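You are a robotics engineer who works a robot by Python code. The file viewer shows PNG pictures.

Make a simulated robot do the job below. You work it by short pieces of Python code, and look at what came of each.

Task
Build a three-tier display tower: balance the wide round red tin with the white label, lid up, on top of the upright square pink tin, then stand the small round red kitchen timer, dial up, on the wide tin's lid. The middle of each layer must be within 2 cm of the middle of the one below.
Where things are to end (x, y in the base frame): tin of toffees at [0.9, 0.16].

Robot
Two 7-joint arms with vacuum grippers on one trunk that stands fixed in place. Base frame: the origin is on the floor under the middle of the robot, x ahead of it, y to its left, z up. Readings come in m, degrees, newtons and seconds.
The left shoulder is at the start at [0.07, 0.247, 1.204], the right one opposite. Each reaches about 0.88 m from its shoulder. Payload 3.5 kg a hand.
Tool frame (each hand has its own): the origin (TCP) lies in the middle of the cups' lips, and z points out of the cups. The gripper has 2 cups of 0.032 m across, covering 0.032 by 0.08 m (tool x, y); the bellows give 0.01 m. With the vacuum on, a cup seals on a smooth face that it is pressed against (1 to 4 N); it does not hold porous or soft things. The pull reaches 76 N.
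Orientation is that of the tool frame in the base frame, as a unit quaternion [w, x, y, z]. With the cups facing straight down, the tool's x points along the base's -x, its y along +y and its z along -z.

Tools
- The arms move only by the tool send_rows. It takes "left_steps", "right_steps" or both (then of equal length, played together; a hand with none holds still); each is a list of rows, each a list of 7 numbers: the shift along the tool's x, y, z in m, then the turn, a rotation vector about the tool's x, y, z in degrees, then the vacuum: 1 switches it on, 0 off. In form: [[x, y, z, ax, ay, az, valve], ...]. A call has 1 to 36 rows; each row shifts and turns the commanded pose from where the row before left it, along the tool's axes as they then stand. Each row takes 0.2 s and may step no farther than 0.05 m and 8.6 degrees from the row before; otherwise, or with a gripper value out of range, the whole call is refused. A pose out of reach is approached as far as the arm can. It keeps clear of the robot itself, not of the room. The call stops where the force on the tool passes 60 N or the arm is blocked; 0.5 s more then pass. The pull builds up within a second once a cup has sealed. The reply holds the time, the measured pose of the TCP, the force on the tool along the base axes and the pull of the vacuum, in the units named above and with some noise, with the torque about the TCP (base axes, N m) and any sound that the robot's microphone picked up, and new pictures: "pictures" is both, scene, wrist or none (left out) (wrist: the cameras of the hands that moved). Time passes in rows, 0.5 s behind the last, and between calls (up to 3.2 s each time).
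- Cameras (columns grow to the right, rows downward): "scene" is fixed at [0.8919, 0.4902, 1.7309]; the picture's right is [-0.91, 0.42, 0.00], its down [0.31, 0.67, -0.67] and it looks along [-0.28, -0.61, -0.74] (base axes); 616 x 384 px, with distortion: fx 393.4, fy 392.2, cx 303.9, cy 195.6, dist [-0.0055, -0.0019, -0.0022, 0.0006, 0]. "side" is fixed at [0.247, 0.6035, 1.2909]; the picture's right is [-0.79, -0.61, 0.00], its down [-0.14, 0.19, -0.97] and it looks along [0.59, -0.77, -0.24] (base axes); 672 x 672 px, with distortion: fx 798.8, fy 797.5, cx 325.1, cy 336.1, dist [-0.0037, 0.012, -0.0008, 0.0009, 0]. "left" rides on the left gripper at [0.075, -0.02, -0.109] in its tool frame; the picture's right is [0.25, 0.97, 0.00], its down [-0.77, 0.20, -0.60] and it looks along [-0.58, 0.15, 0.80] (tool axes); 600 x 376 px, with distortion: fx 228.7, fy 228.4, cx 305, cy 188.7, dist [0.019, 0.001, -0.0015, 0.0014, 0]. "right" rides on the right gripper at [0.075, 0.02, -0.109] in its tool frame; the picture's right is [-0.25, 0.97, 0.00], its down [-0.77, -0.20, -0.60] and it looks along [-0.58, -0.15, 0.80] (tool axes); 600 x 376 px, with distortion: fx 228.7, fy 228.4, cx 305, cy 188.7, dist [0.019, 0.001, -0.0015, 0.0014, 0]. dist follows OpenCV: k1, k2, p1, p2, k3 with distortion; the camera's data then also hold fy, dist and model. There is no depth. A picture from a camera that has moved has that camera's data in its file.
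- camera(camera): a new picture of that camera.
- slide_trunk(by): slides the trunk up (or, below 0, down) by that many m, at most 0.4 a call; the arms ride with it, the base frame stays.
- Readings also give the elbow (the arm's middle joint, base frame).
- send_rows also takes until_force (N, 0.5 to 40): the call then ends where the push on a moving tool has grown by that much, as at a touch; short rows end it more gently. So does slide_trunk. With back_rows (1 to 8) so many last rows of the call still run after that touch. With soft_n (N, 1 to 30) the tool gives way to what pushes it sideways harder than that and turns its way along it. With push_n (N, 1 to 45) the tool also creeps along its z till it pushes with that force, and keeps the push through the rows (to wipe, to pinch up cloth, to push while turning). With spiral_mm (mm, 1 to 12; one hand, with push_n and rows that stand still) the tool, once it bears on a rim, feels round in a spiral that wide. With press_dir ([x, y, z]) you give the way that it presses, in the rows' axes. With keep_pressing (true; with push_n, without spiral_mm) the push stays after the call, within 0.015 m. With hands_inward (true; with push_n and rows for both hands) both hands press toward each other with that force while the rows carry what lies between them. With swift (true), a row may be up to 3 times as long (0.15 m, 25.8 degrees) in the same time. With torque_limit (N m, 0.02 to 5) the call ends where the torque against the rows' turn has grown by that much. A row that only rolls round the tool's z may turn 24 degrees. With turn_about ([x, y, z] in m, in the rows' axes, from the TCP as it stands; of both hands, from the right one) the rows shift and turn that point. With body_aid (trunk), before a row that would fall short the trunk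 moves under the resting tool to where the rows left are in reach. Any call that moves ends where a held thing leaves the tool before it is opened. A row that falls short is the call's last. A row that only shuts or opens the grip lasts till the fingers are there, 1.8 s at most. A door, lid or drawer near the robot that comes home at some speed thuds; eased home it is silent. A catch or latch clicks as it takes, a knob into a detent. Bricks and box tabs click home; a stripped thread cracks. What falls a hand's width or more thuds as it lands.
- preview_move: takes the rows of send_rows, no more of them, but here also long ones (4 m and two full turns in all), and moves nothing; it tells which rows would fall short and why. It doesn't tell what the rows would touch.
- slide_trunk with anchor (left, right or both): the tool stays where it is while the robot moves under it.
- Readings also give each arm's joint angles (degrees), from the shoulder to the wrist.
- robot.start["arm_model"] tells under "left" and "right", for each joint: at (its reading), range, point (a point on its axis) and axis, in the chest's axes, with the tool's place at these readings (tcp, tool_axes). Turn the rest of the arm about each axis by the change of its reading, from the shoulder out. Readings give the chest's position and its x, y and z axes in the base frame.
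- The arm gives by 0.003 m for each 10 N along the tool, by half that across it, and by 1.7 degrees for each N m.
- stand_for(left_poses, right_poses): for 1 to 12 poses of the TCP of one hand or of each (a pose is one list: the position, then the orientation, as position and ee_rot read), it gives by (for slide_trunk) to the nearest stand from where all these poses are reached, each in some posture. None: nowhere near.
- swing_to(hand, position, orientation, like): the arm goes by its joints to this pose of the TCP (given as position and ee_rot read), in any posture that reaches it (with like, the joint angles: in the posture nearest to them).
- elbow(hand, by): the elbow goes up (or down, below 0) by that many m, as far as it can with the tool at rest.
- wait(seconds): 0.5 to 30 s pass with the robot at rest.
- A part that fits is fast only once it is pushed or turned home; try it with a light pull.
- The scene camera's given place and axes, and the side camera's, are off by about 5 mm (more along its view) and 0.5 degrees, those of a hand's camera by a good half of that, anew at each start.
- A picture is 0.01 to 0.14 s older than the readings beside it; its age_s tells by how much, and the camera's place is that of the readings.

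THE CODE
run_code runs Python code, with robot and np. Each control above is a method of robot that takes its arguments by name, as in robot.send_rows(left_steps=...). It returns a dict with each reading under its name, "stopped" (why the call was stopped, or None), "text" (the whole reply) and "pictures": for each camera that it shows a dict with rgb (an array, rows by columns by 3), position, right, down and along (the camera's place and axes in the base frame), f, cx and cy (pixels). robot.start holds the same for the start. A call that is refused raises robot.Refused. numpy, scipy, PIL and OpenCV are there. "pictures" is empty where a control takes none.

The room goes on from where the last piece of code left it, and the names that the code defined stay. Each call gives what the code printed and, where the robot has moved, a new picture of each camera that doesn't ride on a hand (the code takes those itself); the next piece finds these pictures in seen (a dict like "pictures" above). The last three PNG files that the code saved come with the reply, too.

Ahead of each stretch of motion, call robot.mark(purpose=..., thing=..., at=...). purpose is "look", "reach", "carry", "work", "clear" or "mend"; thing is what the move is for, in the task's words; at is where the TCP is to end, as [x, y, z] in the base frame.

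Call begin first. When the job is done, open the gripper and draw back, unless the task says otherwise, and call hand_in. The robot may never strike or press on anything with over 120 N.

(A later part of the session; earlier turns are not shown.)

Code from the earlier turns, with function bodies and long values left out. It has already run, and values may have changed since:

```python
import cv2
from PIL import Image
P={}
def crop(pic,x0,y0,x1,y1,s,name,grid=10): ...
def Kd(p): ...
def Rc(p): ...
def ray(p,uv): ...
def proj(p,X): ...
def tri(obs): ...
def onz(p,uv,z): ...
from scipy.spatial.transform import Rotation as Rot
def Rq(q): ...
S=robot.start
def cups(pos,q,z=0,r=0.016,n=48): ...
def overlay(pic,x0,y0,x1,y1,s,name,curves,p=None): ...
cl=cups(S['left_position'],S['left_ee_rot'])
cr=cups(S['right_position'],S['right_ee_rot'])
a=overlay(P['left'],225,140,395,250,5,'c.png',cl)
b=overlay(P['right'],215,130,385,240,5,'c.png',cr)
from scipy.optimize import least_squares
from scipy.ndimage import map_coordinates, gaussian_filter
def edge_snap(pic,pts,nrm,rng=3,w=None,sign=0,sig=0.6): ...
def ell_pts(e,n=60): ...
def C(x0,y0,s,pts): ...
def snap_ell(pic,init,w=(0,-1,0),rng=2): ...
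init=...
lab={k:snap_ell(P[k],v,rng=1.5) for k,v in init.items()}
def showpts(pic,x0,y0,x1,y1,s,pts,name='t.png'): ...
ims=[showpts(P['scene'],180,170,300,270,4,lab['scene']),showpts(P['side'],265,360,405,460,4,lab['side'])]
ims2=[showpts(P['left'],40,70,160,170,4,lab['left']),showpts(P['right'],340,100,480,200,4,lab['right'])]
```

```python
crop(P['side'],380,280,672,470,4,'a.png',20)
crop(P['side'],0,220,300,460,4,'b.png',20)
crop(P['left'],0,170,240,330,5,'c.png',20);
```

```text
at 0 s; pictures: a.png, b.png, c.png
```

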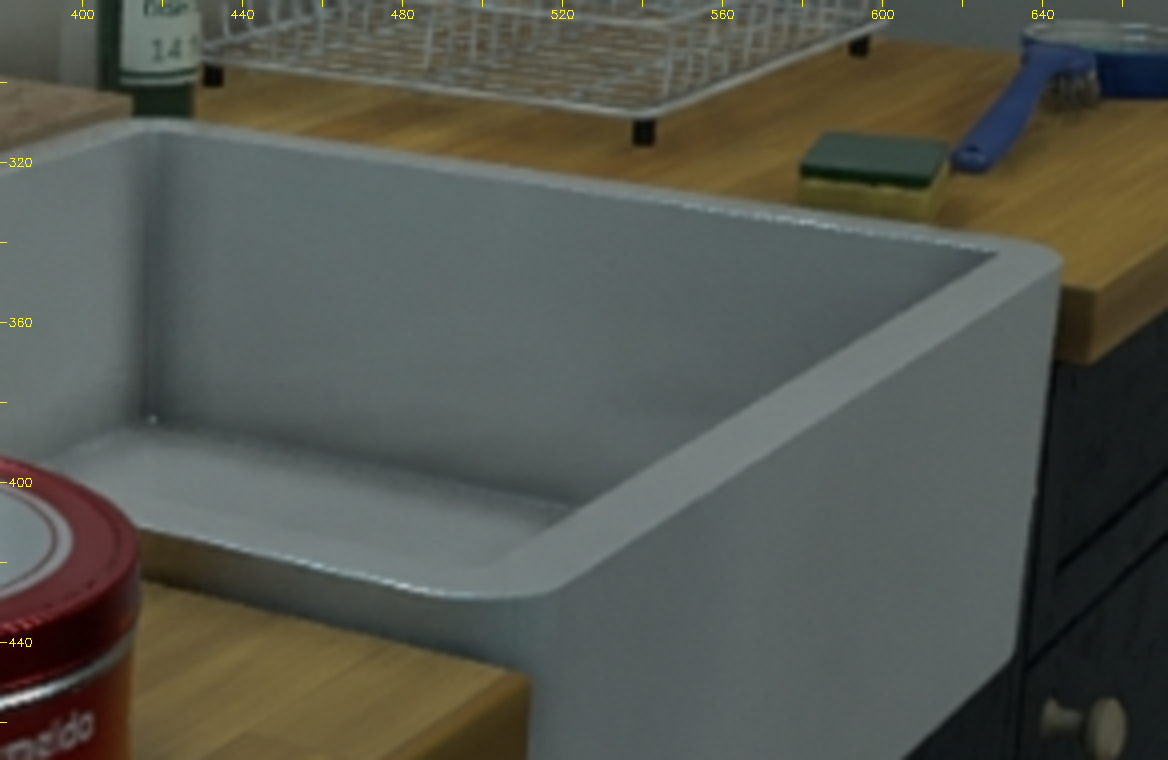

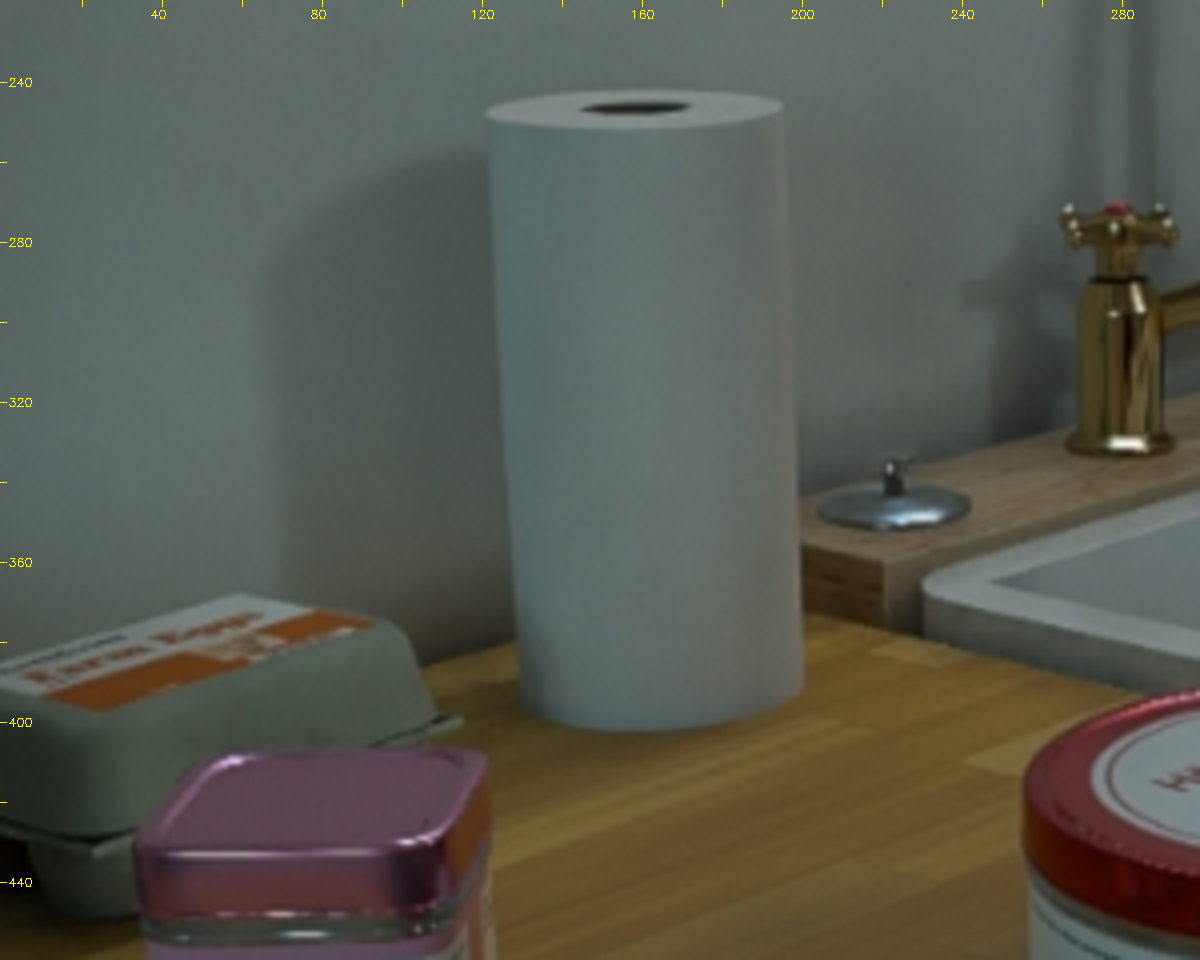

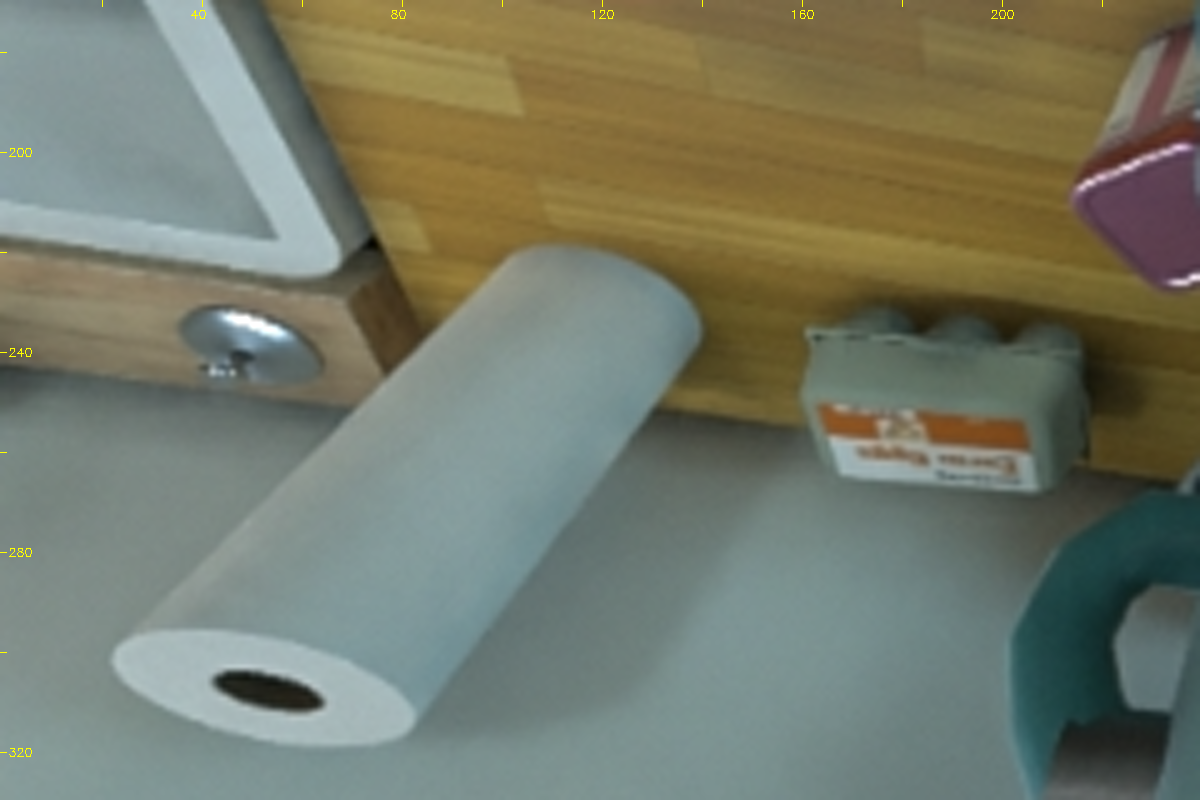

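```python
c1=lambda x0,y0,s,x,y: C(x0,y0,s,[(x,y)])[0]
feat={
'sink_ff':{'scene':c1(0,40,4,789,124),'right':c1(60,60,3,65,367),'side':c1(380,280,4,1000,254)},
'sink_nf':{'scene':c1(0,40,4,982,490),'right':c1(60,60,3,672,213)},
'sink_fb':{'scene':c1(0,40,4,258,241),'right':c1(60,60,3,368,654),'side':c1(380,280,4,151,131)},
'sink_nb':{'scene':c1(0,40,4,305,693),'left':c1(0,170,5,279,239),'side':c1(0,220,4,990,583)},
'roll':{'side':c1(0,220,4,636,108),'left':c1(0,170,5,269,691),'right':c1(60,60,3,993,780)},
'plank':{'scene':c1(0,40,4,530,809),'left':c1(0,170,5,524,116),'side':c1(0,220,4,962,762)},
'plank2':{'scene':c1(0,40,4,594,790),'left':c1(0,170,5,509,58)},
'corner':{'scene':c1(0,40,4,1043,524),'side':c1(380,280,4,530,674),'right':c1(60,60,3,706,148)},
'egg1':{'side':c1(0,220,4,376,623),'left':c1(0,170,5,818,404)},
'egg2':{'side':c1(0,220,4,101,711),'left':c1(0,170,5,1026,420)},
'sweets':{'scene':c1(170,175,5,431,195),'side':c1(240,375,5,617,227),'left':c1(30,50,6,400,331),'right':c1(345,80,5,312,290)},
}
cupedge={'left':C(225,140,5,[(75,180),(100,116),(150,75),(215,64),(280,77),(340,120),(372,185),(510,238),(570,183),(655,164),(730,185),(776,250)]),
 'right':C(215,130,5,[(102,280),(130,205),(175,175),(225,168),(290,182),(355,238),(497,205),(530,125),(590,80),(660,67),(730,92),(775,160)])}
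# snap cup edges
for k,cen in (('left',[(269,176),(352,193)]),('right',[(262,184),(342,167)])):
    q=cupedge[k];cen=np.array(cen,float)
    n=np.array([x-cen[np.argmin(np.linalg.norm(cen-x,axis=1))] for x in q]);n/=np.linalg.norm(n,axis=1)[:,None]
    q2,s=edge_snap(P[k],q,n,1.5);print(k,np.round(np.sum((q2-q)*n,1),1));cupedge[k]=q2
cams=['scene','side','left','right']
def adj(p,d):
    R=Rc(p);q=dict(p)
    q['position']=np.array(p['position'])+R.T@d[:3]
    R2=Rot.from_rotvec(d[3:]).as_matrix()@R
    q['right'],q['down'],q['along']=R2;return q
T=np.linspace(0,2*np.pi,241)
def circ(c,r): return np.array(c)+np.c_[r*np.cos(T),r*np.sin(T),0*T]
def dcurve(uv,pts):
    a=uv[:-1];b=uv[1:];d=b-a;L=np.sum(d*d,1)+1e-12
    w=pts[:,None]-a[None];t=np.clip(np.sum(w*d,2)/L,0,1)
    e=w-t[...,None]*d;D=np.linalg.norm(e,axis=2);i=np.argmin(D,1);j=np.arange(len(pts))
    sg=np.sign(d[i,0]*w[j,i,1]-d[i,1]*w[j,i,0]);return D[j,i]*sg
LP=np.array([0.5888,0.2386,1.2922]);RP=np.array([0.5583,-0.2704,1.3086])
def res(x,verbose=False):
    Q={c:adj(P[c],x[6*i:6*i+6]) for i,c in enumerate(cams)};r={}
    for i,c in enumerate(cams):
        k=1 if i<2 else .6
        r['prior'+c]=x[6*i:6*i+6]/(k*np.array([.004,.004,.007]+[np.radians(.45)]*3))
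    tc=x[24:27];tr=x[27]
    for c in cams: r['lab'+c]=dcurve(proj(Q[c],circ(tc,tr)),lab[c])/1.0
    for j,(n,o) in enumerate(feat.items()):
        X=x[28+3*j:31+3*j]
        r[n]=np.concatenate([proj(Q[c],X)[0]-uv for c,uv in o.items()])/0.7
    for c,p in(('left',LP),('right',RP)):
        ds=np.array([dcurve(proj(Q[c],circ(p+[0,s*.024,0],.016)),cupedge[c]) for s in(-1,1)])
        r['cup'+c]=ds[np.argmin(abs(ds),0),np.arange(ds.shape[1])]/2
    u=[proj(Q['side'],circ(p+[0,s*.024,0],.016)) for p in(LP,RP) for s in(1,-1)]
    r['sidecups']=np.array([u[0][:,0].min()-183,u[0][:,0].max()-240,u[1][:,0].min()-240,u[1][:,0].max()-292.8,u[0][:,1].mean()-143.7,u[1][:,1].mean()-143.9,u[2][:,0].min()-565,u[3][:,0].max()-613.2,u[2][:,1].mean()-127.4])/0.8
    r['scenecups']=(proj(Q['scene'],[p+[0,s*.024,0] for p in(LP,RP) for s in(1,-1)])-np.array([(427.3,226.6),(407,202.7),(295.1,45.2),(285.8,35.3)])).ravel()/0.7
    if verbose:
        for k,v in r.items(): print(k,np.round(v,1) if len(v)<13 else np.round(v.std(),2))
    return np.concatenate(list(r.values()))
x0=np.r_[np.zeros(24),.772,-.106,.983,.073,np.concatenate([tri([(P[c],uv) for c,uv in o.items()])[0] for o in feat.values()])]
sol=least_squares(res,x0,x_scale=0.01,loss='soft_l1',f_scale=2);x=sol.x;res(x,True)
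D={c:x[6*i:6*i+6] for i,c in enumerate(cams)};Q={c:adj(P[c],D[c]) for c in cams}
print(x[24:28]);print({n:np.round(x[28+3*j:31+3*j],4) for j,n in enumerate(feat)})
print('pink',tri([(Q['scene'],(217.3,329.6)),(Q['side'],(79,419)),(Q['right'],(540,185))]))
print('timer',tri([(Q['scene'],(291.5,321.5)),(Q['side'],(159,514)),(Q['left'],(256.5,150)),(Q['right'],(552,110))]))
```

```text
left [ 1.1  1.2  0.  -0.1 -0.5  0.  -0.3  1.   0.2 -0.1  0.1 -0.1]
right [ 0.3  0.5  0.  -0.3  0.4  0.9  1.5  1.2  0.5  0.3  0.5  1.5]
priorscene [ 1.   0.2  1.7  0.7 -1.2  0.3]
priorside [ 0.7 -0.5 -0.2 -0.1 -0.2  0.2]
priorleft [-1.2 -1.7  1.  -0.   0.2  0.7]
priorright [ 0.9  0.3  0.8  0.1 -0.2 -0.5]
labscene 0.2
labside 0.24
lableft 0.27
labright 0.17
sink_ff [-0.4  0.2 -0.2 -0.6 -0.2 -0.2]
sink_nf [ 0.1  0.1 -0.   0.1]
sink_fb [-0.2  0.3  0.4  0.3  0.5 -0. ]
sink_nb [ 0.4  0.3 -1.   0.4 -0.5  0.4]
roll [ 0.2 -0.5  0.5 -0.3 -0.3  0.2]
plank [ 0.1 -0.4 -0.1  0.  -0.3  0.2]
plank2 [ 0.  0. -0.  0.]
corner [ 0.9 -0.3 -0.1  0.2 -0.1  0.6]
egg1 [0.1 0.  0.1 0.2]
egg2 [0.1 0.1 0.2 0.4]
sweets [-0.1  0.   0.1 -0.4  0.6 -0.4 -0.2  0.2]
cupleft [ 0.4 -0.2 -0.4 -0.3 -0.2  0.2  0.4  0.1 -0.1 -0.1  0.1  0.4]
cupright [-0.1 -0.2 -0.  -0.1  0.3  0.4  0.5  0.1  0.   0.  -0.3  0. ]
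sidecups [ 1.1 -1.   1.1 -1.2  0.  -0.2  0.3 -0.7  0. ]
scenecups [ 0.3  0.2  0.2  0.1 -0.3  0.2  0.2  0.5]
[ 0.76978593 -0.10142831  0.98830153  0.07290043]
{'sink_ff': array([ 0.6753, -0.8949,  0.9287]), 'sink_nf': array([ 0.6762, -0.3484,  0.9252]), 'sink_fb': array([ 1.1397, -0.9026,  0.9257]), 'sink_nb': array([ 1.1404, -0.3481,  0.9258]), 'roll': array([ 1.1721, -0.1955,  1.1409]), 'plank': array([ 1.0261, -0.21  ,  0.9079]), 'plank2': array([ 0.9876, -0.209 ,  0.9059]), 'corner': array([ 0.6418, -0.3122,  0.9094]), 'egg1': array([ 1.1384, -0.0399,  0.9808]), 'egg2': array([1.1238, 0.0746, 0.9813]), 'sweets': array([ 0.7302, -0.1015,  0.9884])}
pink (array([0.89670728, 0.15450782, 1.02345592]), [array([ 0.4, -0.2]), array([0.1, 1.1]), array([0.2, 0.7])])
timer (array([0.75858659, 0.17362765, 0.96762036]), [array([ 0.1, -0.4]), array([1. , 3.1]), array([-0.4,  0.3]), array([1.2, 0.7])])
at 0 s; pictures: none, as the robot has not moved
```

```python
def qR(R):
    q=Rot.from_matrix(R).as_quat();return [float(q[3]),float(q[0]),float(q[1]),float(q[2])]
dn=[0,0,1,0]
for h in('left','right'):
    for p in([.77,-.101,.988],[.897,.155,1.105],[.759,.174,.968],[.897,.155,1.165],[.84,.16,1.105]):
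        r=robot.stand_for(**{h+'_poses':[p+dn]});print(h,p,r['text'])
def rel(p0,R0,p1,R1,v=0):
    return [float(a) for a in R0.T@(np.array(p1)-p0)]+[float(a) for a in Rot.from_matrix(R0.T@R1).as_rotvec(degrees=True)]+[v]
Rd=Rq(dn)
print(robot.preview_move(left_steps=[rel(LP,Rd,[.897,.155,1.105],Rd)])['text'])
print(robot.preview_move(left_steps=[rel(LP,Rd,[.77,-.101,.988],Rd)])['text'])
print(robot.preview_move(right_steps=[rel(RP,Rd,[.77,-.101,.988],Rd)])['text'])
```

```text
left [0.77, -0.101, 0.988] by: None
left [0.897, 0.155, 1.105] by: None
left [0.759, 0.174, 0.968] by: None
left [0.897, 0.155, 1.165] by: None
left [0.84, 0.16, 1.105] by: None
right [0.77, -0.101, 0.988] by: None
right [0.897, 0.155, 1.105] by: None
right [0.759, 0.174, 0.968] by: None
right [0.897, 0.155, 1.165] by: None
right [0.84, 0.16, 1.105] by: None
left hand would fall short: row 1 (row 1: the arm is stretched; short by 0.194 m and 0.0 degrees; no clear posture reaches the last pose from here; with body_aid the robot looks for a place from which the rows are in reach)
left hand would fall short: row 1 (row 1: the arm is stretched; short by 0.147 m and 0.0 degrees; no clear posture reaches the last pose from here; with body_aid the robot looks for a place from which the rows are in reach)
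right hand would fall short: row 1 (row 1: the arm is stretched; short by 0.036 m and 0.0 degrees; no clear posture reaches the last pose from here; it does with the tool turned by [21.0, -21.0, 0.0] degrees about the base axes; with body_aid the robot looks for a place from which the rows are in reach)
at 0 s; pictures: scene, side
```

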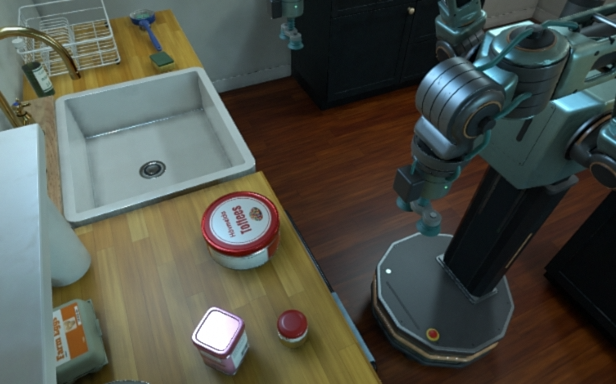

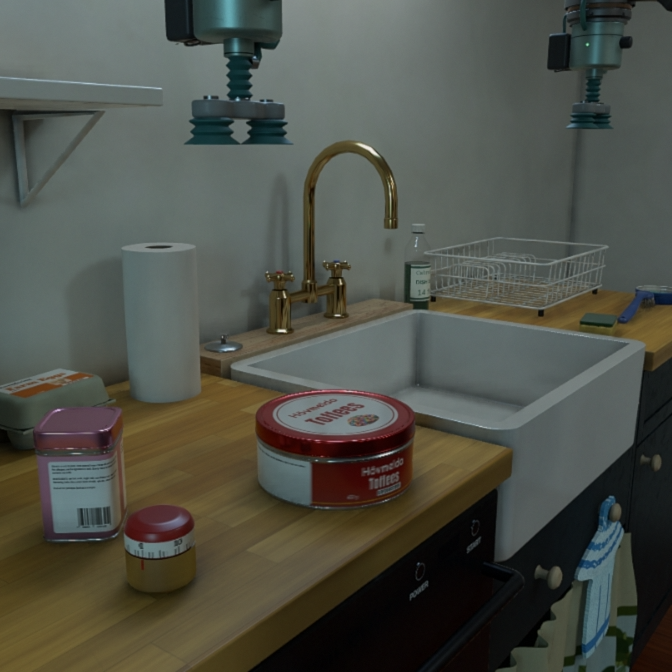

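```python
# toffee tin: bottom rim + lid outline
def fitc(obs,c0,r0,free):
    def f(v):
        p=np.r_[c0,r0].astype(float);p[free]=v
        return np.concatenate([dcurve(proj(q,circ(p[:3],p[3])),pts) for q,pts in obs])
    p=np.r_[c0,r0].astype(float);s=least_squares(f,p[free],x_scale=.01);p[free]=s.x
    return np.round(p,4),np.round(s.fun,1)
tc=x[24:27].copy()
print('lid bottom edge',fitc([(Q['side'],C(240,375,5,[(78,265),(877,272),(480,411),(200,366),(750,374)]))],[tc[0],tc[1],.97],.092,[2,3]))
print('bottom',fitc([(Q['side'],C(240,375,5,[(90,520),(866,520),(480,674),(300,660),(700,641),(150,597)])),(Q['scene'],C(170,175,5,[(360,474),(250,446),(470,440)])),(Q['left'],C(30,50,6,[(876,450),(830,310),(680,153),(480,74)]))],[tc[0],tc[1],.908],.091,[2,3]))
# timer
print('timer flat',fitc([(Q['side'],C(20,385,5,[(588,658),(700,600),(812,636),(700,693),(770,674),(630,686)]))],[.7586,.1736,.969],.02,[2,3]))
print('timer band top',fitc([(Q['side'],C(20,385,5,[(521,725),(560,768),(670,788),(780,772),(850,738),(874,695)])),(Q['scene'],C(170,175,5,[(610,818),(555,795),(670,792),(536,750),(689,745)])),(Q['left'],C(200,120,8,[(445,123),(540,165),(581,235),(343,215)])),(Q['right'],C(345,80,5,[(932,185),(1000,101),(1080,67),(1134,105)]))],[.7586,.1736,.955],.032,[0,1,2,3]))
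print('timer seam',fitc([(Q['side'],C(20,385,5,[(526,822),(570,855),(680,871),(790,852),(860,815),(878,785)]))],[.7586,.1736,.94],.032,[2,3]))
print('timer bottom',fitc([(Q['side'],C(20,385,5,[(536,970),(590,1023),(690,1038),(790,1020),(860,980),(881,935)]))],[.7586,.1736,.91],.032,[2,3]))
for uv in C(170,175,5,[(215,657),(376,735),(275,899),(108,812),(160,725),(295,683),(328,822),(190,868)]): print(np.round(onz(Q['scene'],uv,1.0235),4))
```

```text
lid bottom edge (array([ 0.7698, -0.1014,  0.9719,  0.0925]), array([-0.1,  0.1,  0.4, -0.5,  0.1]))
bottom (array([ 0.7698, -0.1014,  0.9109,  0.0914]), array([-0.4,  0.4,  0.2,  1. , -0.9, -0.4, -0.1, -0.3, -0.3,  0.1,  0.2,
        0.3,  0.3]))
timer flat (array([0.7586, 0.1736, 0.9714, 0.0193]), array([ 0.5, -0.6,  0.1,  0. , -0.4, -0.3]))
timer band top (array([0.7586, 0.1748, 0.9601, 0.031 ]), array([ 0.1, -0.2, -0.1,  0.3,  0.5, -0.2, -0.1, -0. , -0.1, -0.2,  0. ,
        0.1, -0.4,  0.2, -0. ,  0.4, -0.6, -0.4,  0.4]))
timer seam (array([0.7586, 0.1736, 0.9444, 0.0319]), array([ 1. ,  0.5,  0. , -0.1, -0.2, -1.3]))
timer bottom (array([0.7586, 0.1736, 0.9117, 0.0308]), array([ 1.4,  0.4,  0.1, -0. , -0.4, -1.5]))
[0.8921 0.1057 1.0235]
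[0.847  0.1609 1.0235]
[0.8993 0.2031 1.0235]
[0.9443 0.1479 1.0235]
[0.9184 0.1236 1.0235]
[0.8678 0.1286 1.0235]
[0.8737 0.1847 1.0235]
[0.9232 0.18   1.0235]
at 0 s; pictures: none, as the robot has not moved
```

```python
def Rside(az,roll=0,pitch=0,up=1):
    a=np.radians(az);pt=np.radians(pitch)
    z=np.array([np.cos(a)*np.cos(pt),np.sin(a)*np.cos(pt),np.sin(pt)])
    y=np.array([0,0,1.])*up;y=y-z*(y@z);y/=np.linalg.norm(y)
    return np.c_[np.cross(y,z),y,z]@Rot.from_rotvec([0,0,np.radians(roll)]).as_matrix()
def bez(ps,s):
    ps=[np.array(p,float) for p in ps]
    while len(ps)>1: ps=[a*(1-s)+b*s for a,b in zip(ps[:-1],ps[1:])]
    return ps[0]
ease=lambda t:t*t*(3-2*t)
def slerp(R0,R1,s): return R0@Rot.from_rotvec(Rot.from_matrix(R0.T@R1).as_rotvec()*s).as_matrix()
def path(ps,R0,R1,n,rend=1.0):
    return [(bez(ps,ease(i/n)),slerp(R0,R1,ease(min(1,i/n/rend)))) for i in range(n+1)]
def rows(poses,v):
    out=[rel(*a,*b,v) for a,b in zip(poses[:-1],poses[1:])]
    A=np.array(out);print('rows',len(out),'max step',np.linalg.norm(A[:,:3],axis=1).max().round(4),np.linalg.norm(A[:,3:6],axis=1).max().round(2))
    return out
TOF=np.array([.7698,-.1014]);PINK=np.array([.8958,.1545]);TIM=np.array([.7586,.1748])
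Rg=Rside(22,-18);print(Rg)
zg=Rg[:,2]
pg=np.r_[TOF,.9503]-zg*.0915;pre=pg-zg*.03+[0,0,.003]
pp=np.r_[PINK,.9503+.1135]-zg*.0915
print(pg,pre,pp)
ps=path([RP,[.57,-.24,1.12],pre-zg*.05+[0,0,.01],pre],Rd,Rg,24,.92)
rw=rows(ps,0)
print(robot.preview_move(right_steps=rw+rows([(pre,Rg),(pg,Rg),(pg+[0,0,.15],Rg),(pp+[0,0,.03],Rg),(pp,Rg)],0))['text'])
print(robot.stand_for(right_poses=[list(pg)+qR(Rg),list(pp)+qR(Rg)])['text'])
```

```text
[[-0.35627204 -0.1157598   0.92718385]
 [ 0.88180425  0.28651557  0.37460659]
 [-0.30901699  0.95105652  0.        ]]
[ 0.68496268 -0.1356765   0.9503    ] [ 0.65714716 -0.1469147   0.9533    ] [0.81096268 0.1202235  1.0638    ]
rows 24 max step 0.0292 6.8
rows 4 max step 0.2853 0.0
every row is in reach
by: -0.1
at 0 s; pictures: scene, side
```

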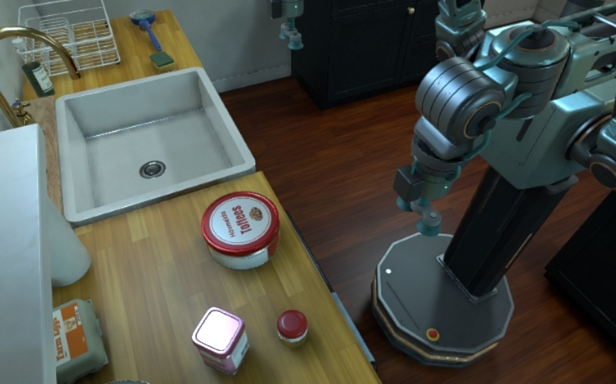

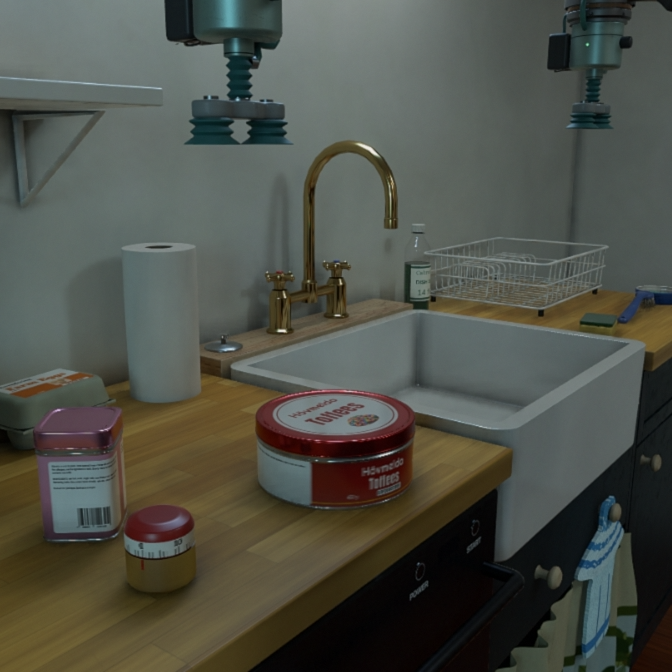

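```python
pre=pg-zg*.03+[0,0,.005]
ps=path([RP,[.57,-.24,1.12],pre-zg*.05+[0,0,.01],pre],Rd,Rg,22,.92)
robot.mark(purpose='reach',thing='wide round red tin (toffees)',at=[float(a) for a in pg])
r=robot.send_rows(right_steps=rows(ps,0),pictures='wrist');print(r['text'])
cmdR=(pre.copy(),Rg.copy())
W=r['pictures']['right'];Wq=adj(W,D['right'])
def tofcurves(c,zb): return [circ([*c,zb],.0914)[::3],circ([*c,zb+.061],.0925)[::3],circ([*c,zb+.079],.0915)[::3]]
overlay(W,0,0,600,376,2,'a.png',tofcurves(TOF,.9109)+cups(r['right_position'],r['right_ee_rot']),Wq);
```

```text
rows 22 max step 0.0317 7.42
time: 4.9
left_position: [0.5895, 0.2383, 1.2922]
left_ee_rot: [-0.001, -0.001, 1.0, 0.001]
left_force: [0.3, -0.5, 0.4]
left_moment: [0.01, 0.02, -0.01]
left_pull: 0.0
left_joint angles: [153.9, -0.4, 0.6, 74.2, -0.8, -79.7, 1.4]
left_elbow: [0.2527, 0.2436, 1.5117]
right_position: [0.6575, -0.1468, 0.9544]
right_ee_rot: [0.482, 0.3, 0.639, 0.518]
right_force: [-0.4, 0.0, 0.0]
right_moment: [-0.04, 0.03, 0.01]
right_pull: 0.1
right_joint angles: [92.7, 21.7, 19.7, 95.8, -72.8, 48.2, -22.4]
right_elbow: [0.4078, -0.3694, 1.1914]
right joints allow a turn about the tool's z of: [220.0, -160.0]
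trunk travel left (down, up): [-0.7, 0.14]
chest position: [-0.0002, -0.0002, 1.2038]
chest axes: [[1.0, 0.0, -0.0001], [0.0, 1.0, 0.0], [0.0001, 0.0, 1.0]]
at 5 s; pictures: scene, side, a.png
```

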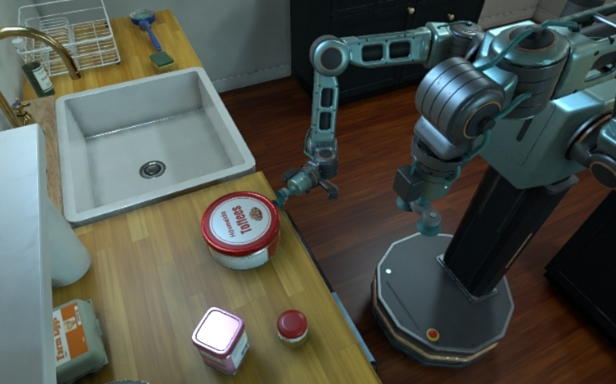

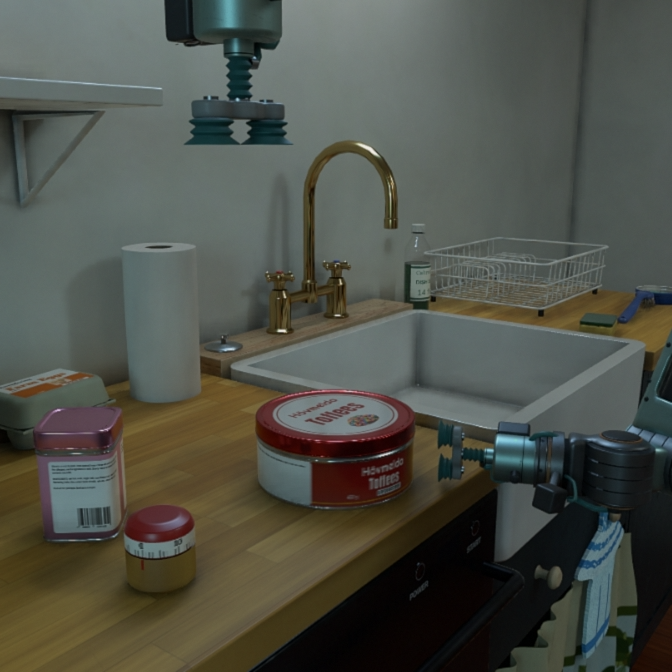

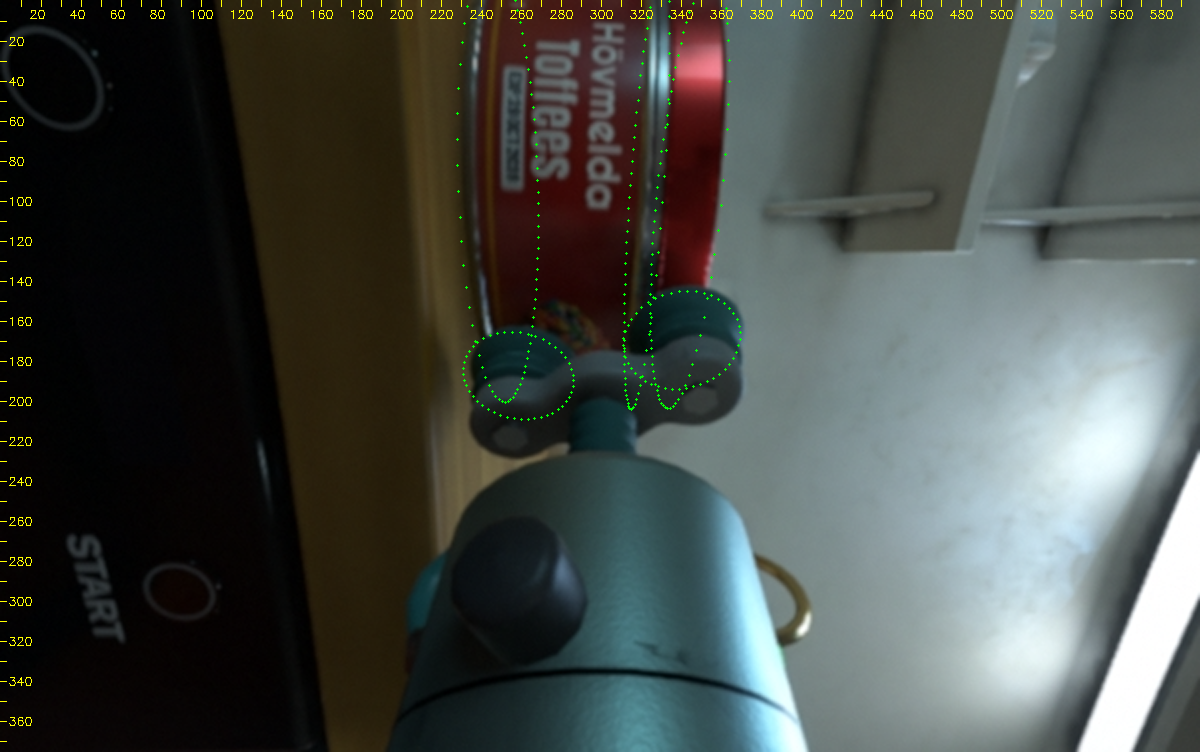

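```python
r=robot.camera(camera='right');print(r['text'])
W=r['pictures']['right'];Wq=adj(W,D['right']);print({k:v for k,v in W.items() if k!='rgb'})
print(qR(Rg))
cc=cups([0.6575,-0.1468,0.9544],[0.482,0.3,0.639,0.518])
overlay(W,200,0,400,240,4,'a.png',tofcurves(TOF,.9109)+cc,Wq)
overlay(seen['side'],340,380,672,540,4,'b.png',tofcurves(TOF,.9109)+cc,Q['side'])
overlay(seen['scene'],190,130,360,280,6,'c.png',tofcurves(TOF,.9109)+cc,Q['scene']);
```

```text
taken
{'position': array([ 0.5275, -0.1156,  0.9516]), 'right': array([-0.021 ,  0.0504,  0.9985]), 'down': array([-0.2628, -0.9639,  0.0431]), 'along': array([ 0.9646, -0.2614,  0.0334]), 'f': 228.7, 'cx': 305.0, 'cy': 188.7, 'fy': 228.4, 'dist': array([ 0.019 ,  0.001 , -0.0015,  0.0014,  0.    ]), 'model': 'radial', 'age_s': 0.045}
[0.4822456651582974, 0.2988362387301199, 0.6408563820557885, 0.5171451618607984]
at 5 s; pictures: a.png, b.png, c.png
```

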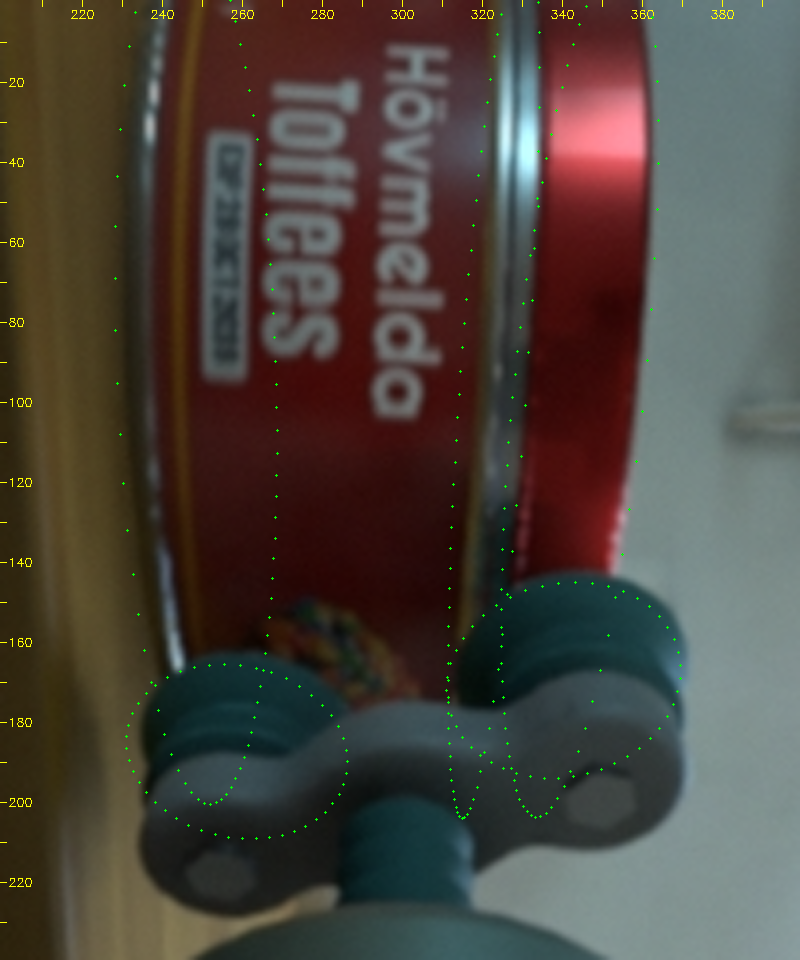

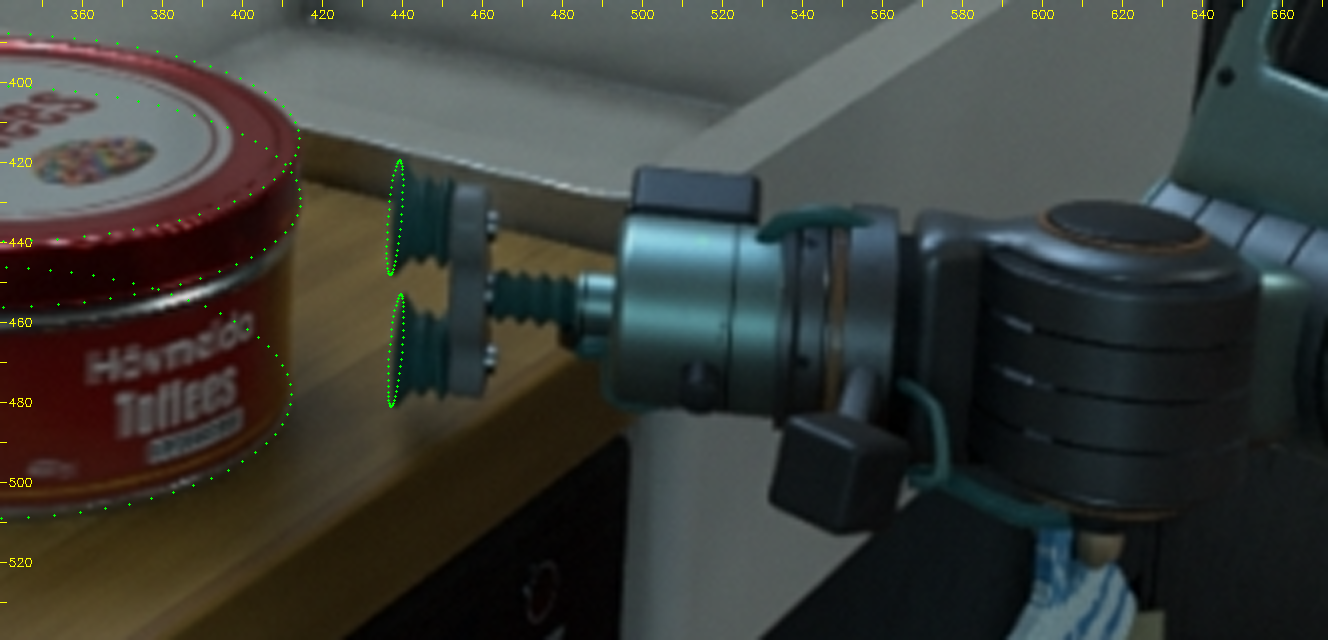

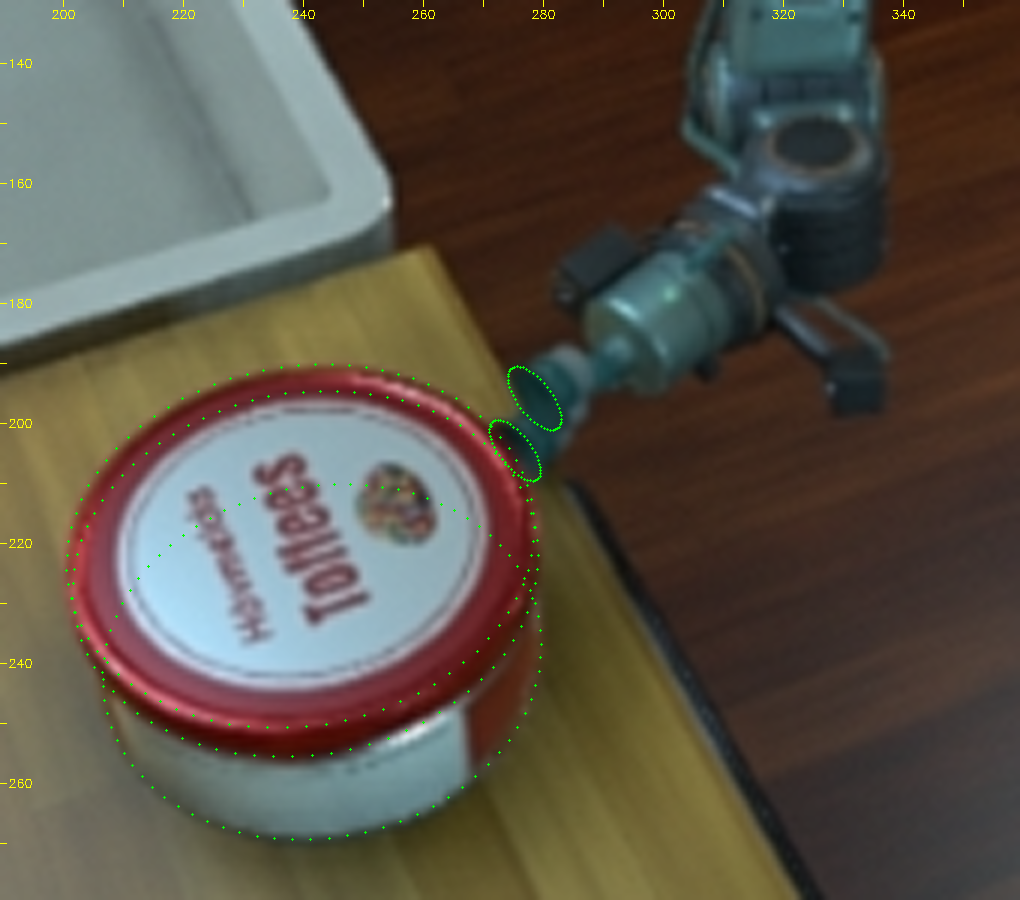

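```python
Rg2=Rside(22,-25);pg[2]=.950
ps=[cmdR,(pg-zg*.02+[0,0,.002],slerp(Rg,Rg2,.5)),(pg-zg*.01,Rg2),(pg-zg*.005,Rg2)]+[(pg+zg*d,Rg2) for d in(-.002,0,.002,.004,.006)]
r=robot.send_rows(right_steps=rows(ps,1),until_force=4,pictures='wrist');print(r['text'])
cmdR=ps[-1]
W=r['pictures']['right'];crop(W,200,0,400,240,4,'a.png');
```

```text
rows 8 max step 0.0105 3.5
time: 7.3
left_position: [0.5894, 0.2382, 1.2923]
left_ee_rot: [-0.001, -0.001, 1.0, 0.001]
left_force: [-0.4, -0.2, -0.6]
left_moment: [0.02, -0.01, -0.04]
left_pull: 0.1
left_joint angles: [153.9, -0.4, 0.6, 74.2, -0.8, -79.7, 1.4]
left_elbow: [0.2527, 0.2436, 1.5117]
right_position: [0.6897, -0.1331, 0.9499]
right_ee_rot: [0.512, 0.259, 0.658, 0.488]
right_force: [-0.2, -1.3, 0.8]
right_moment: [0.0, 0.01, 0.0]
right_pull: 0.0
right_joint angles: [92.8, 18.8, 20.5, 88.8, -64.1, 48.5, -19.0]
right_elbow: [0.4134, -0.351, 1.1903]
right joints allow a turn about the tool's z of: [250.0, -240.0]
trunk travel left (down, up): [-0.7, 0.14]
chest position: [-0.0002, -0.0003, 1.2038]
chest axes: [[1.0, 0.0, 0.0], [0.0, 1.0, 0.0001], [0.0, -0.0001, 1.0]]
at 7 s; pictures: scene, side, a.png
```

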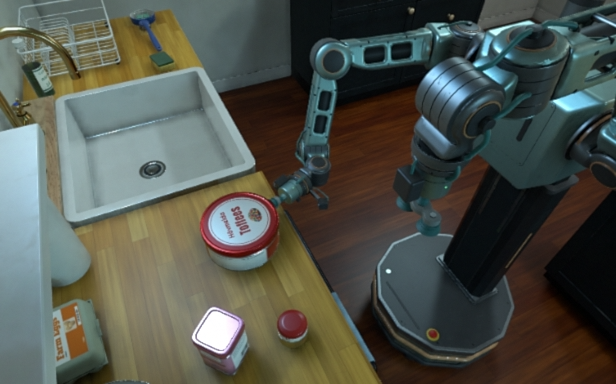

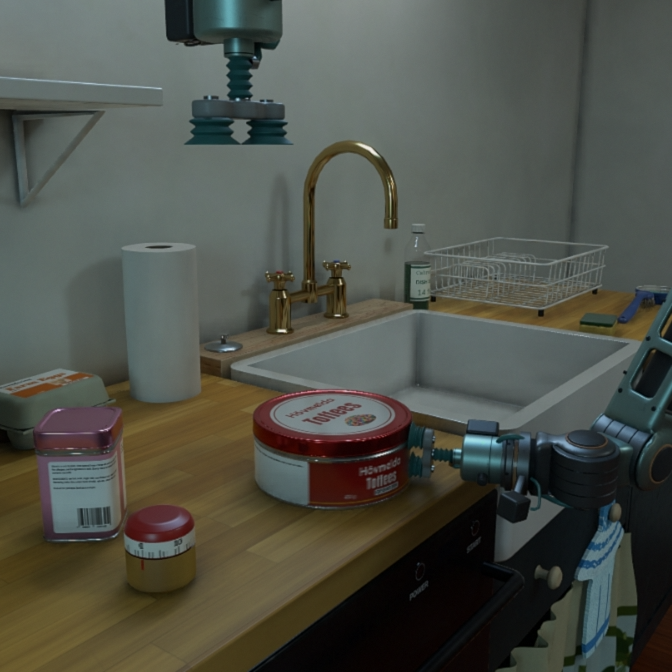

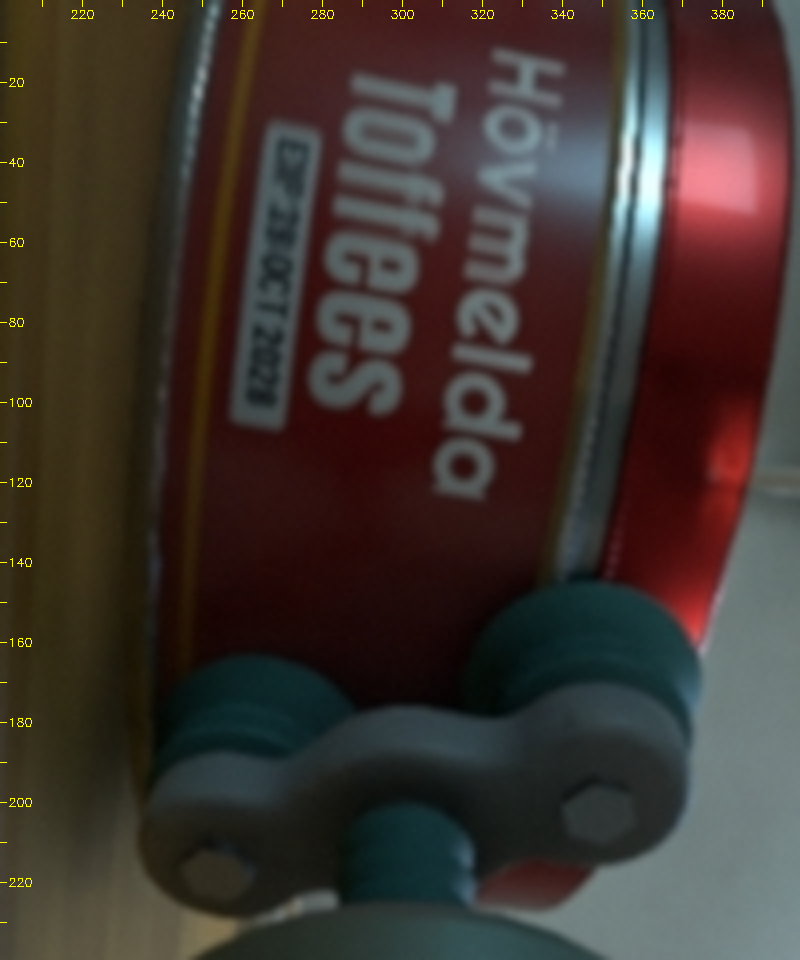

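```python
r=robot.wait(seconds=2);print(r['text'])
def snap(c):
    p=robot.camera(camera=c)['pictures'][c];return adj(p,D[c])
def findlabel(pics,c0,it=(3,1.5),free=[0,1,2]):
    c=np.array(c0,float)
    for rng in it:
        obs=[]
        for q in pics:
            uv=proj(q,circ(c,.0729))[:-1:4];t=np.roll(uv,-1,0)-np.roll(uv,1,0);n=np.c_[t[:,1],-t[:,0]];n/=np.linalg.norm(n,axis=1)[:,None]
            n*=np.sign(np.sum(n*(uv-uv.mean(0)),1))[:,None]
            e,s=edge_snap(q,uv,n,rng,(0,-1,0));obs.append((q,e))
        p,f=fitc(obs,c,.0729,free);c=p[:3]
    return c,f.std()
sc,sd=snap('scene'),snap('side')
print(findlabel([sc,sd],[.772,-.1005,.9883]))
crop(sd,370,400,490,510,8,'a.png');crop(sc,245,165,325,235,10,'b.png');
```

```text
time: 9.3
left_position: [0.5895, 0.2382, 1.2923]
left_ee_rot: [-0.001, -0.001, 1.0, 0.001]
left_force: [-0.1, 0.8, -0.7]
left_mean force: [0.1, 0.1, -0.07]
left_moment: [0.03, -0.03, 0.0]
left_pull: 0.2
left_joint angles: [153.9, -0.4, 0.6, 74.2, -0.8, -79.7, 1.4]
left_elbow: [0.2527, 0.2436, 1.5117]
right_position: [0.6896, -0.133, 0.9499]
right_ee_rot: [0.512, 0.259, 0.658, 0.488]
right_force: [-0.8, -0.3, -0.8]
right_mean force: [-0.93, -0.45, 0.04]
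right_moment: [-0.01, 0.0, 0.01]
right_pull: 0.0
right_joint angles: [92.8, 18.8, 20.5, 88.8, -64.1, 48.5, -19.1]
right_elbow: [0.4134, -0.351, 1.1903]
trunk travel left (down, up): [-0.7, 0.14]
chest position: [-0.0002, -0.0003, 1.2038]
chest axes: [[1.0, 0.0, -0.0001], [0.0, 1.0, 0.0001], [0.0001, -0.0001, 1.0]]
(array([ 0.773 , -0.0997,  0.9884]), np.float64(0.24538942972797792))
at 9 s; pictures: scene, side, a.png, b.png
```

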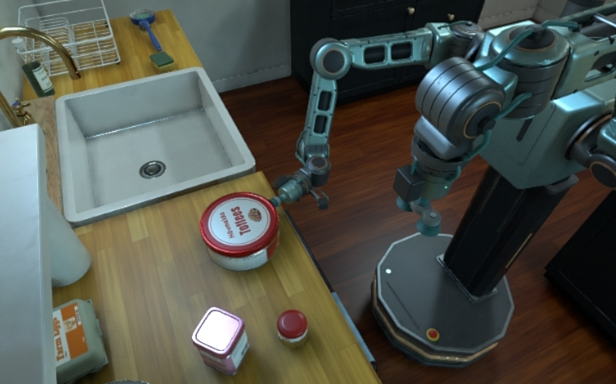

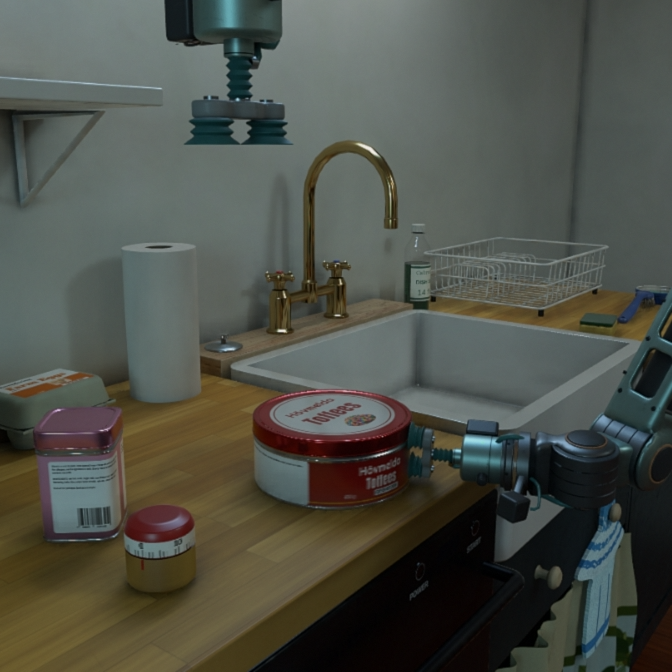

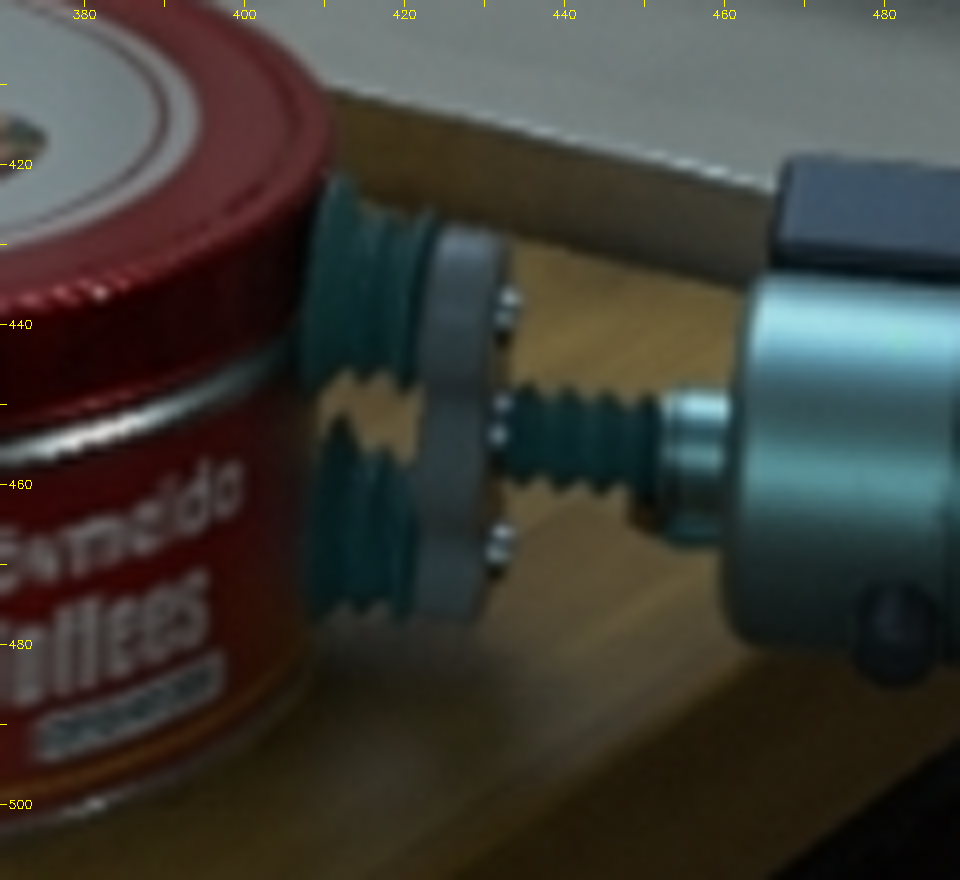

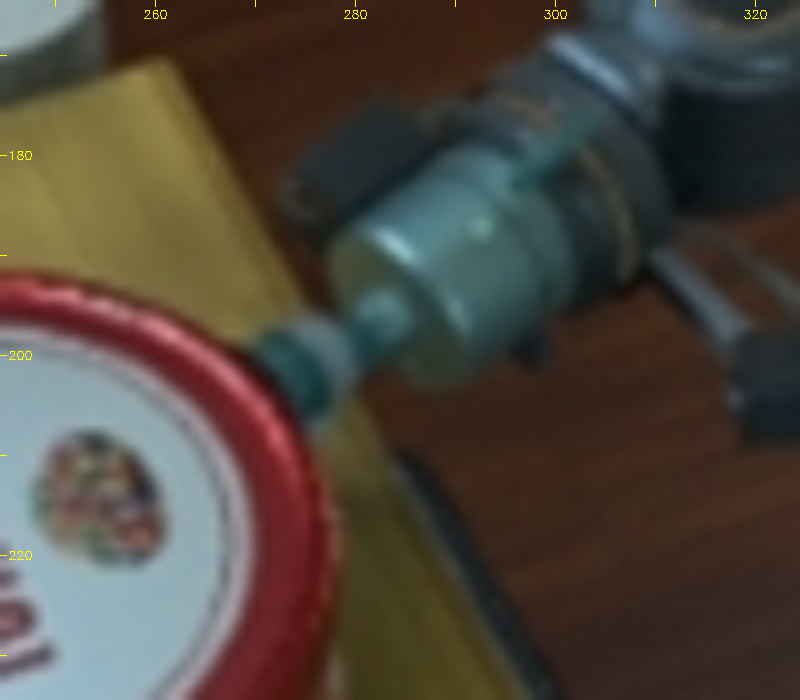

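```python
def Rtilt(az,th,roll=0):
    a=np.radians(az);t=np.radians(th)
    z=np.array([np.sin(t)*np.cos(a),np.sin(t)*np.sin(a),-np.cos(t)]);y=np.array([-np.sin(a),np.cos(a),0])
    return np.c_[np.cross(y,z),y,z]@Rot.from_rotvec([0,0,np.radians(roll)]).as_matrix()
Rb=Rtilt(-27,33);pb=np.array([.743,-.098,.9972]);zb=Rb[:,2]
preb=pb-zb*.014
ps=path([LP,[.64,.08,1.22],preb-zb*.10,preb],Rd,Rb,18,.9)
rw=rows(ps,0)
pv=robot.preview_move(left_steps=rw+rows([(preb,Rb),(pb+zb*.016,Rb)],0));print(pv['text'])
if 'every row' in pv['text']:
    robot.mark(purpose='reach',thing='wide round red tin (steady it by its lid)',at=[float(a) for a in pb])
    r=robot.send_rows(left_steps=rw)
    r=robot.send_rows(left_steps=[[0,0,.005,0,0,0,0]]*2+[[0,0,.003,0,0,0,0]]*6,until_force=9,pictures='wrist');print(r['text'])
    Image.fromarray(r['pictures']['left']['rgb']).save('a.png')
```

```text
rows 18 max step 0.0425 3.91
rows 1 max step 0.03 0.0
every row is in reach
time: 15.3
left_position: [0.7501, -0.1041, 0.9884]
left_ee_rot: [0.276, 0.223, 0.933, -0.065]
left_force: [1.0, -1.1, 7.8]
left_moment: [0.12, 0.13, 0.01]
left_pull: 0.1
left_joint angles: [107.3, -23.3, 18.9, 43.3, 11.4, -29.1, -11.3]
left_elbow: [0.3885, 0.0953, 1.2715]
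right_position: [0.6892, -0.1331, 0.9502]
right_ee_rot: [0.512, 0.259, 0.658, 0.488]
right_force: [0.3, -0.6, 1.0]
right_moment: [0.03, -0.03, 0.0]
right_pull: 0.1
right_joint angles: [92.8, 18.8, 20.5, 88.8, -64.1, 48.5, -19.0]
right_elbow: [0.4134, -0.351, 1.1903]
left joints allow a turn about the tool's z of: [0.0, -240.0]
trunk travel left (down, up): [-0.7, 0.14]
chest position: [-0.0006, -0.0001, 1.2042]
chest axes: [[1.0, -0.0001, 0.0006], [0.0001, 1.0, 0.0002], [-0.0006, -0.0002, 1.0]]
at 15 s; pictures: scene, side, a.png
```

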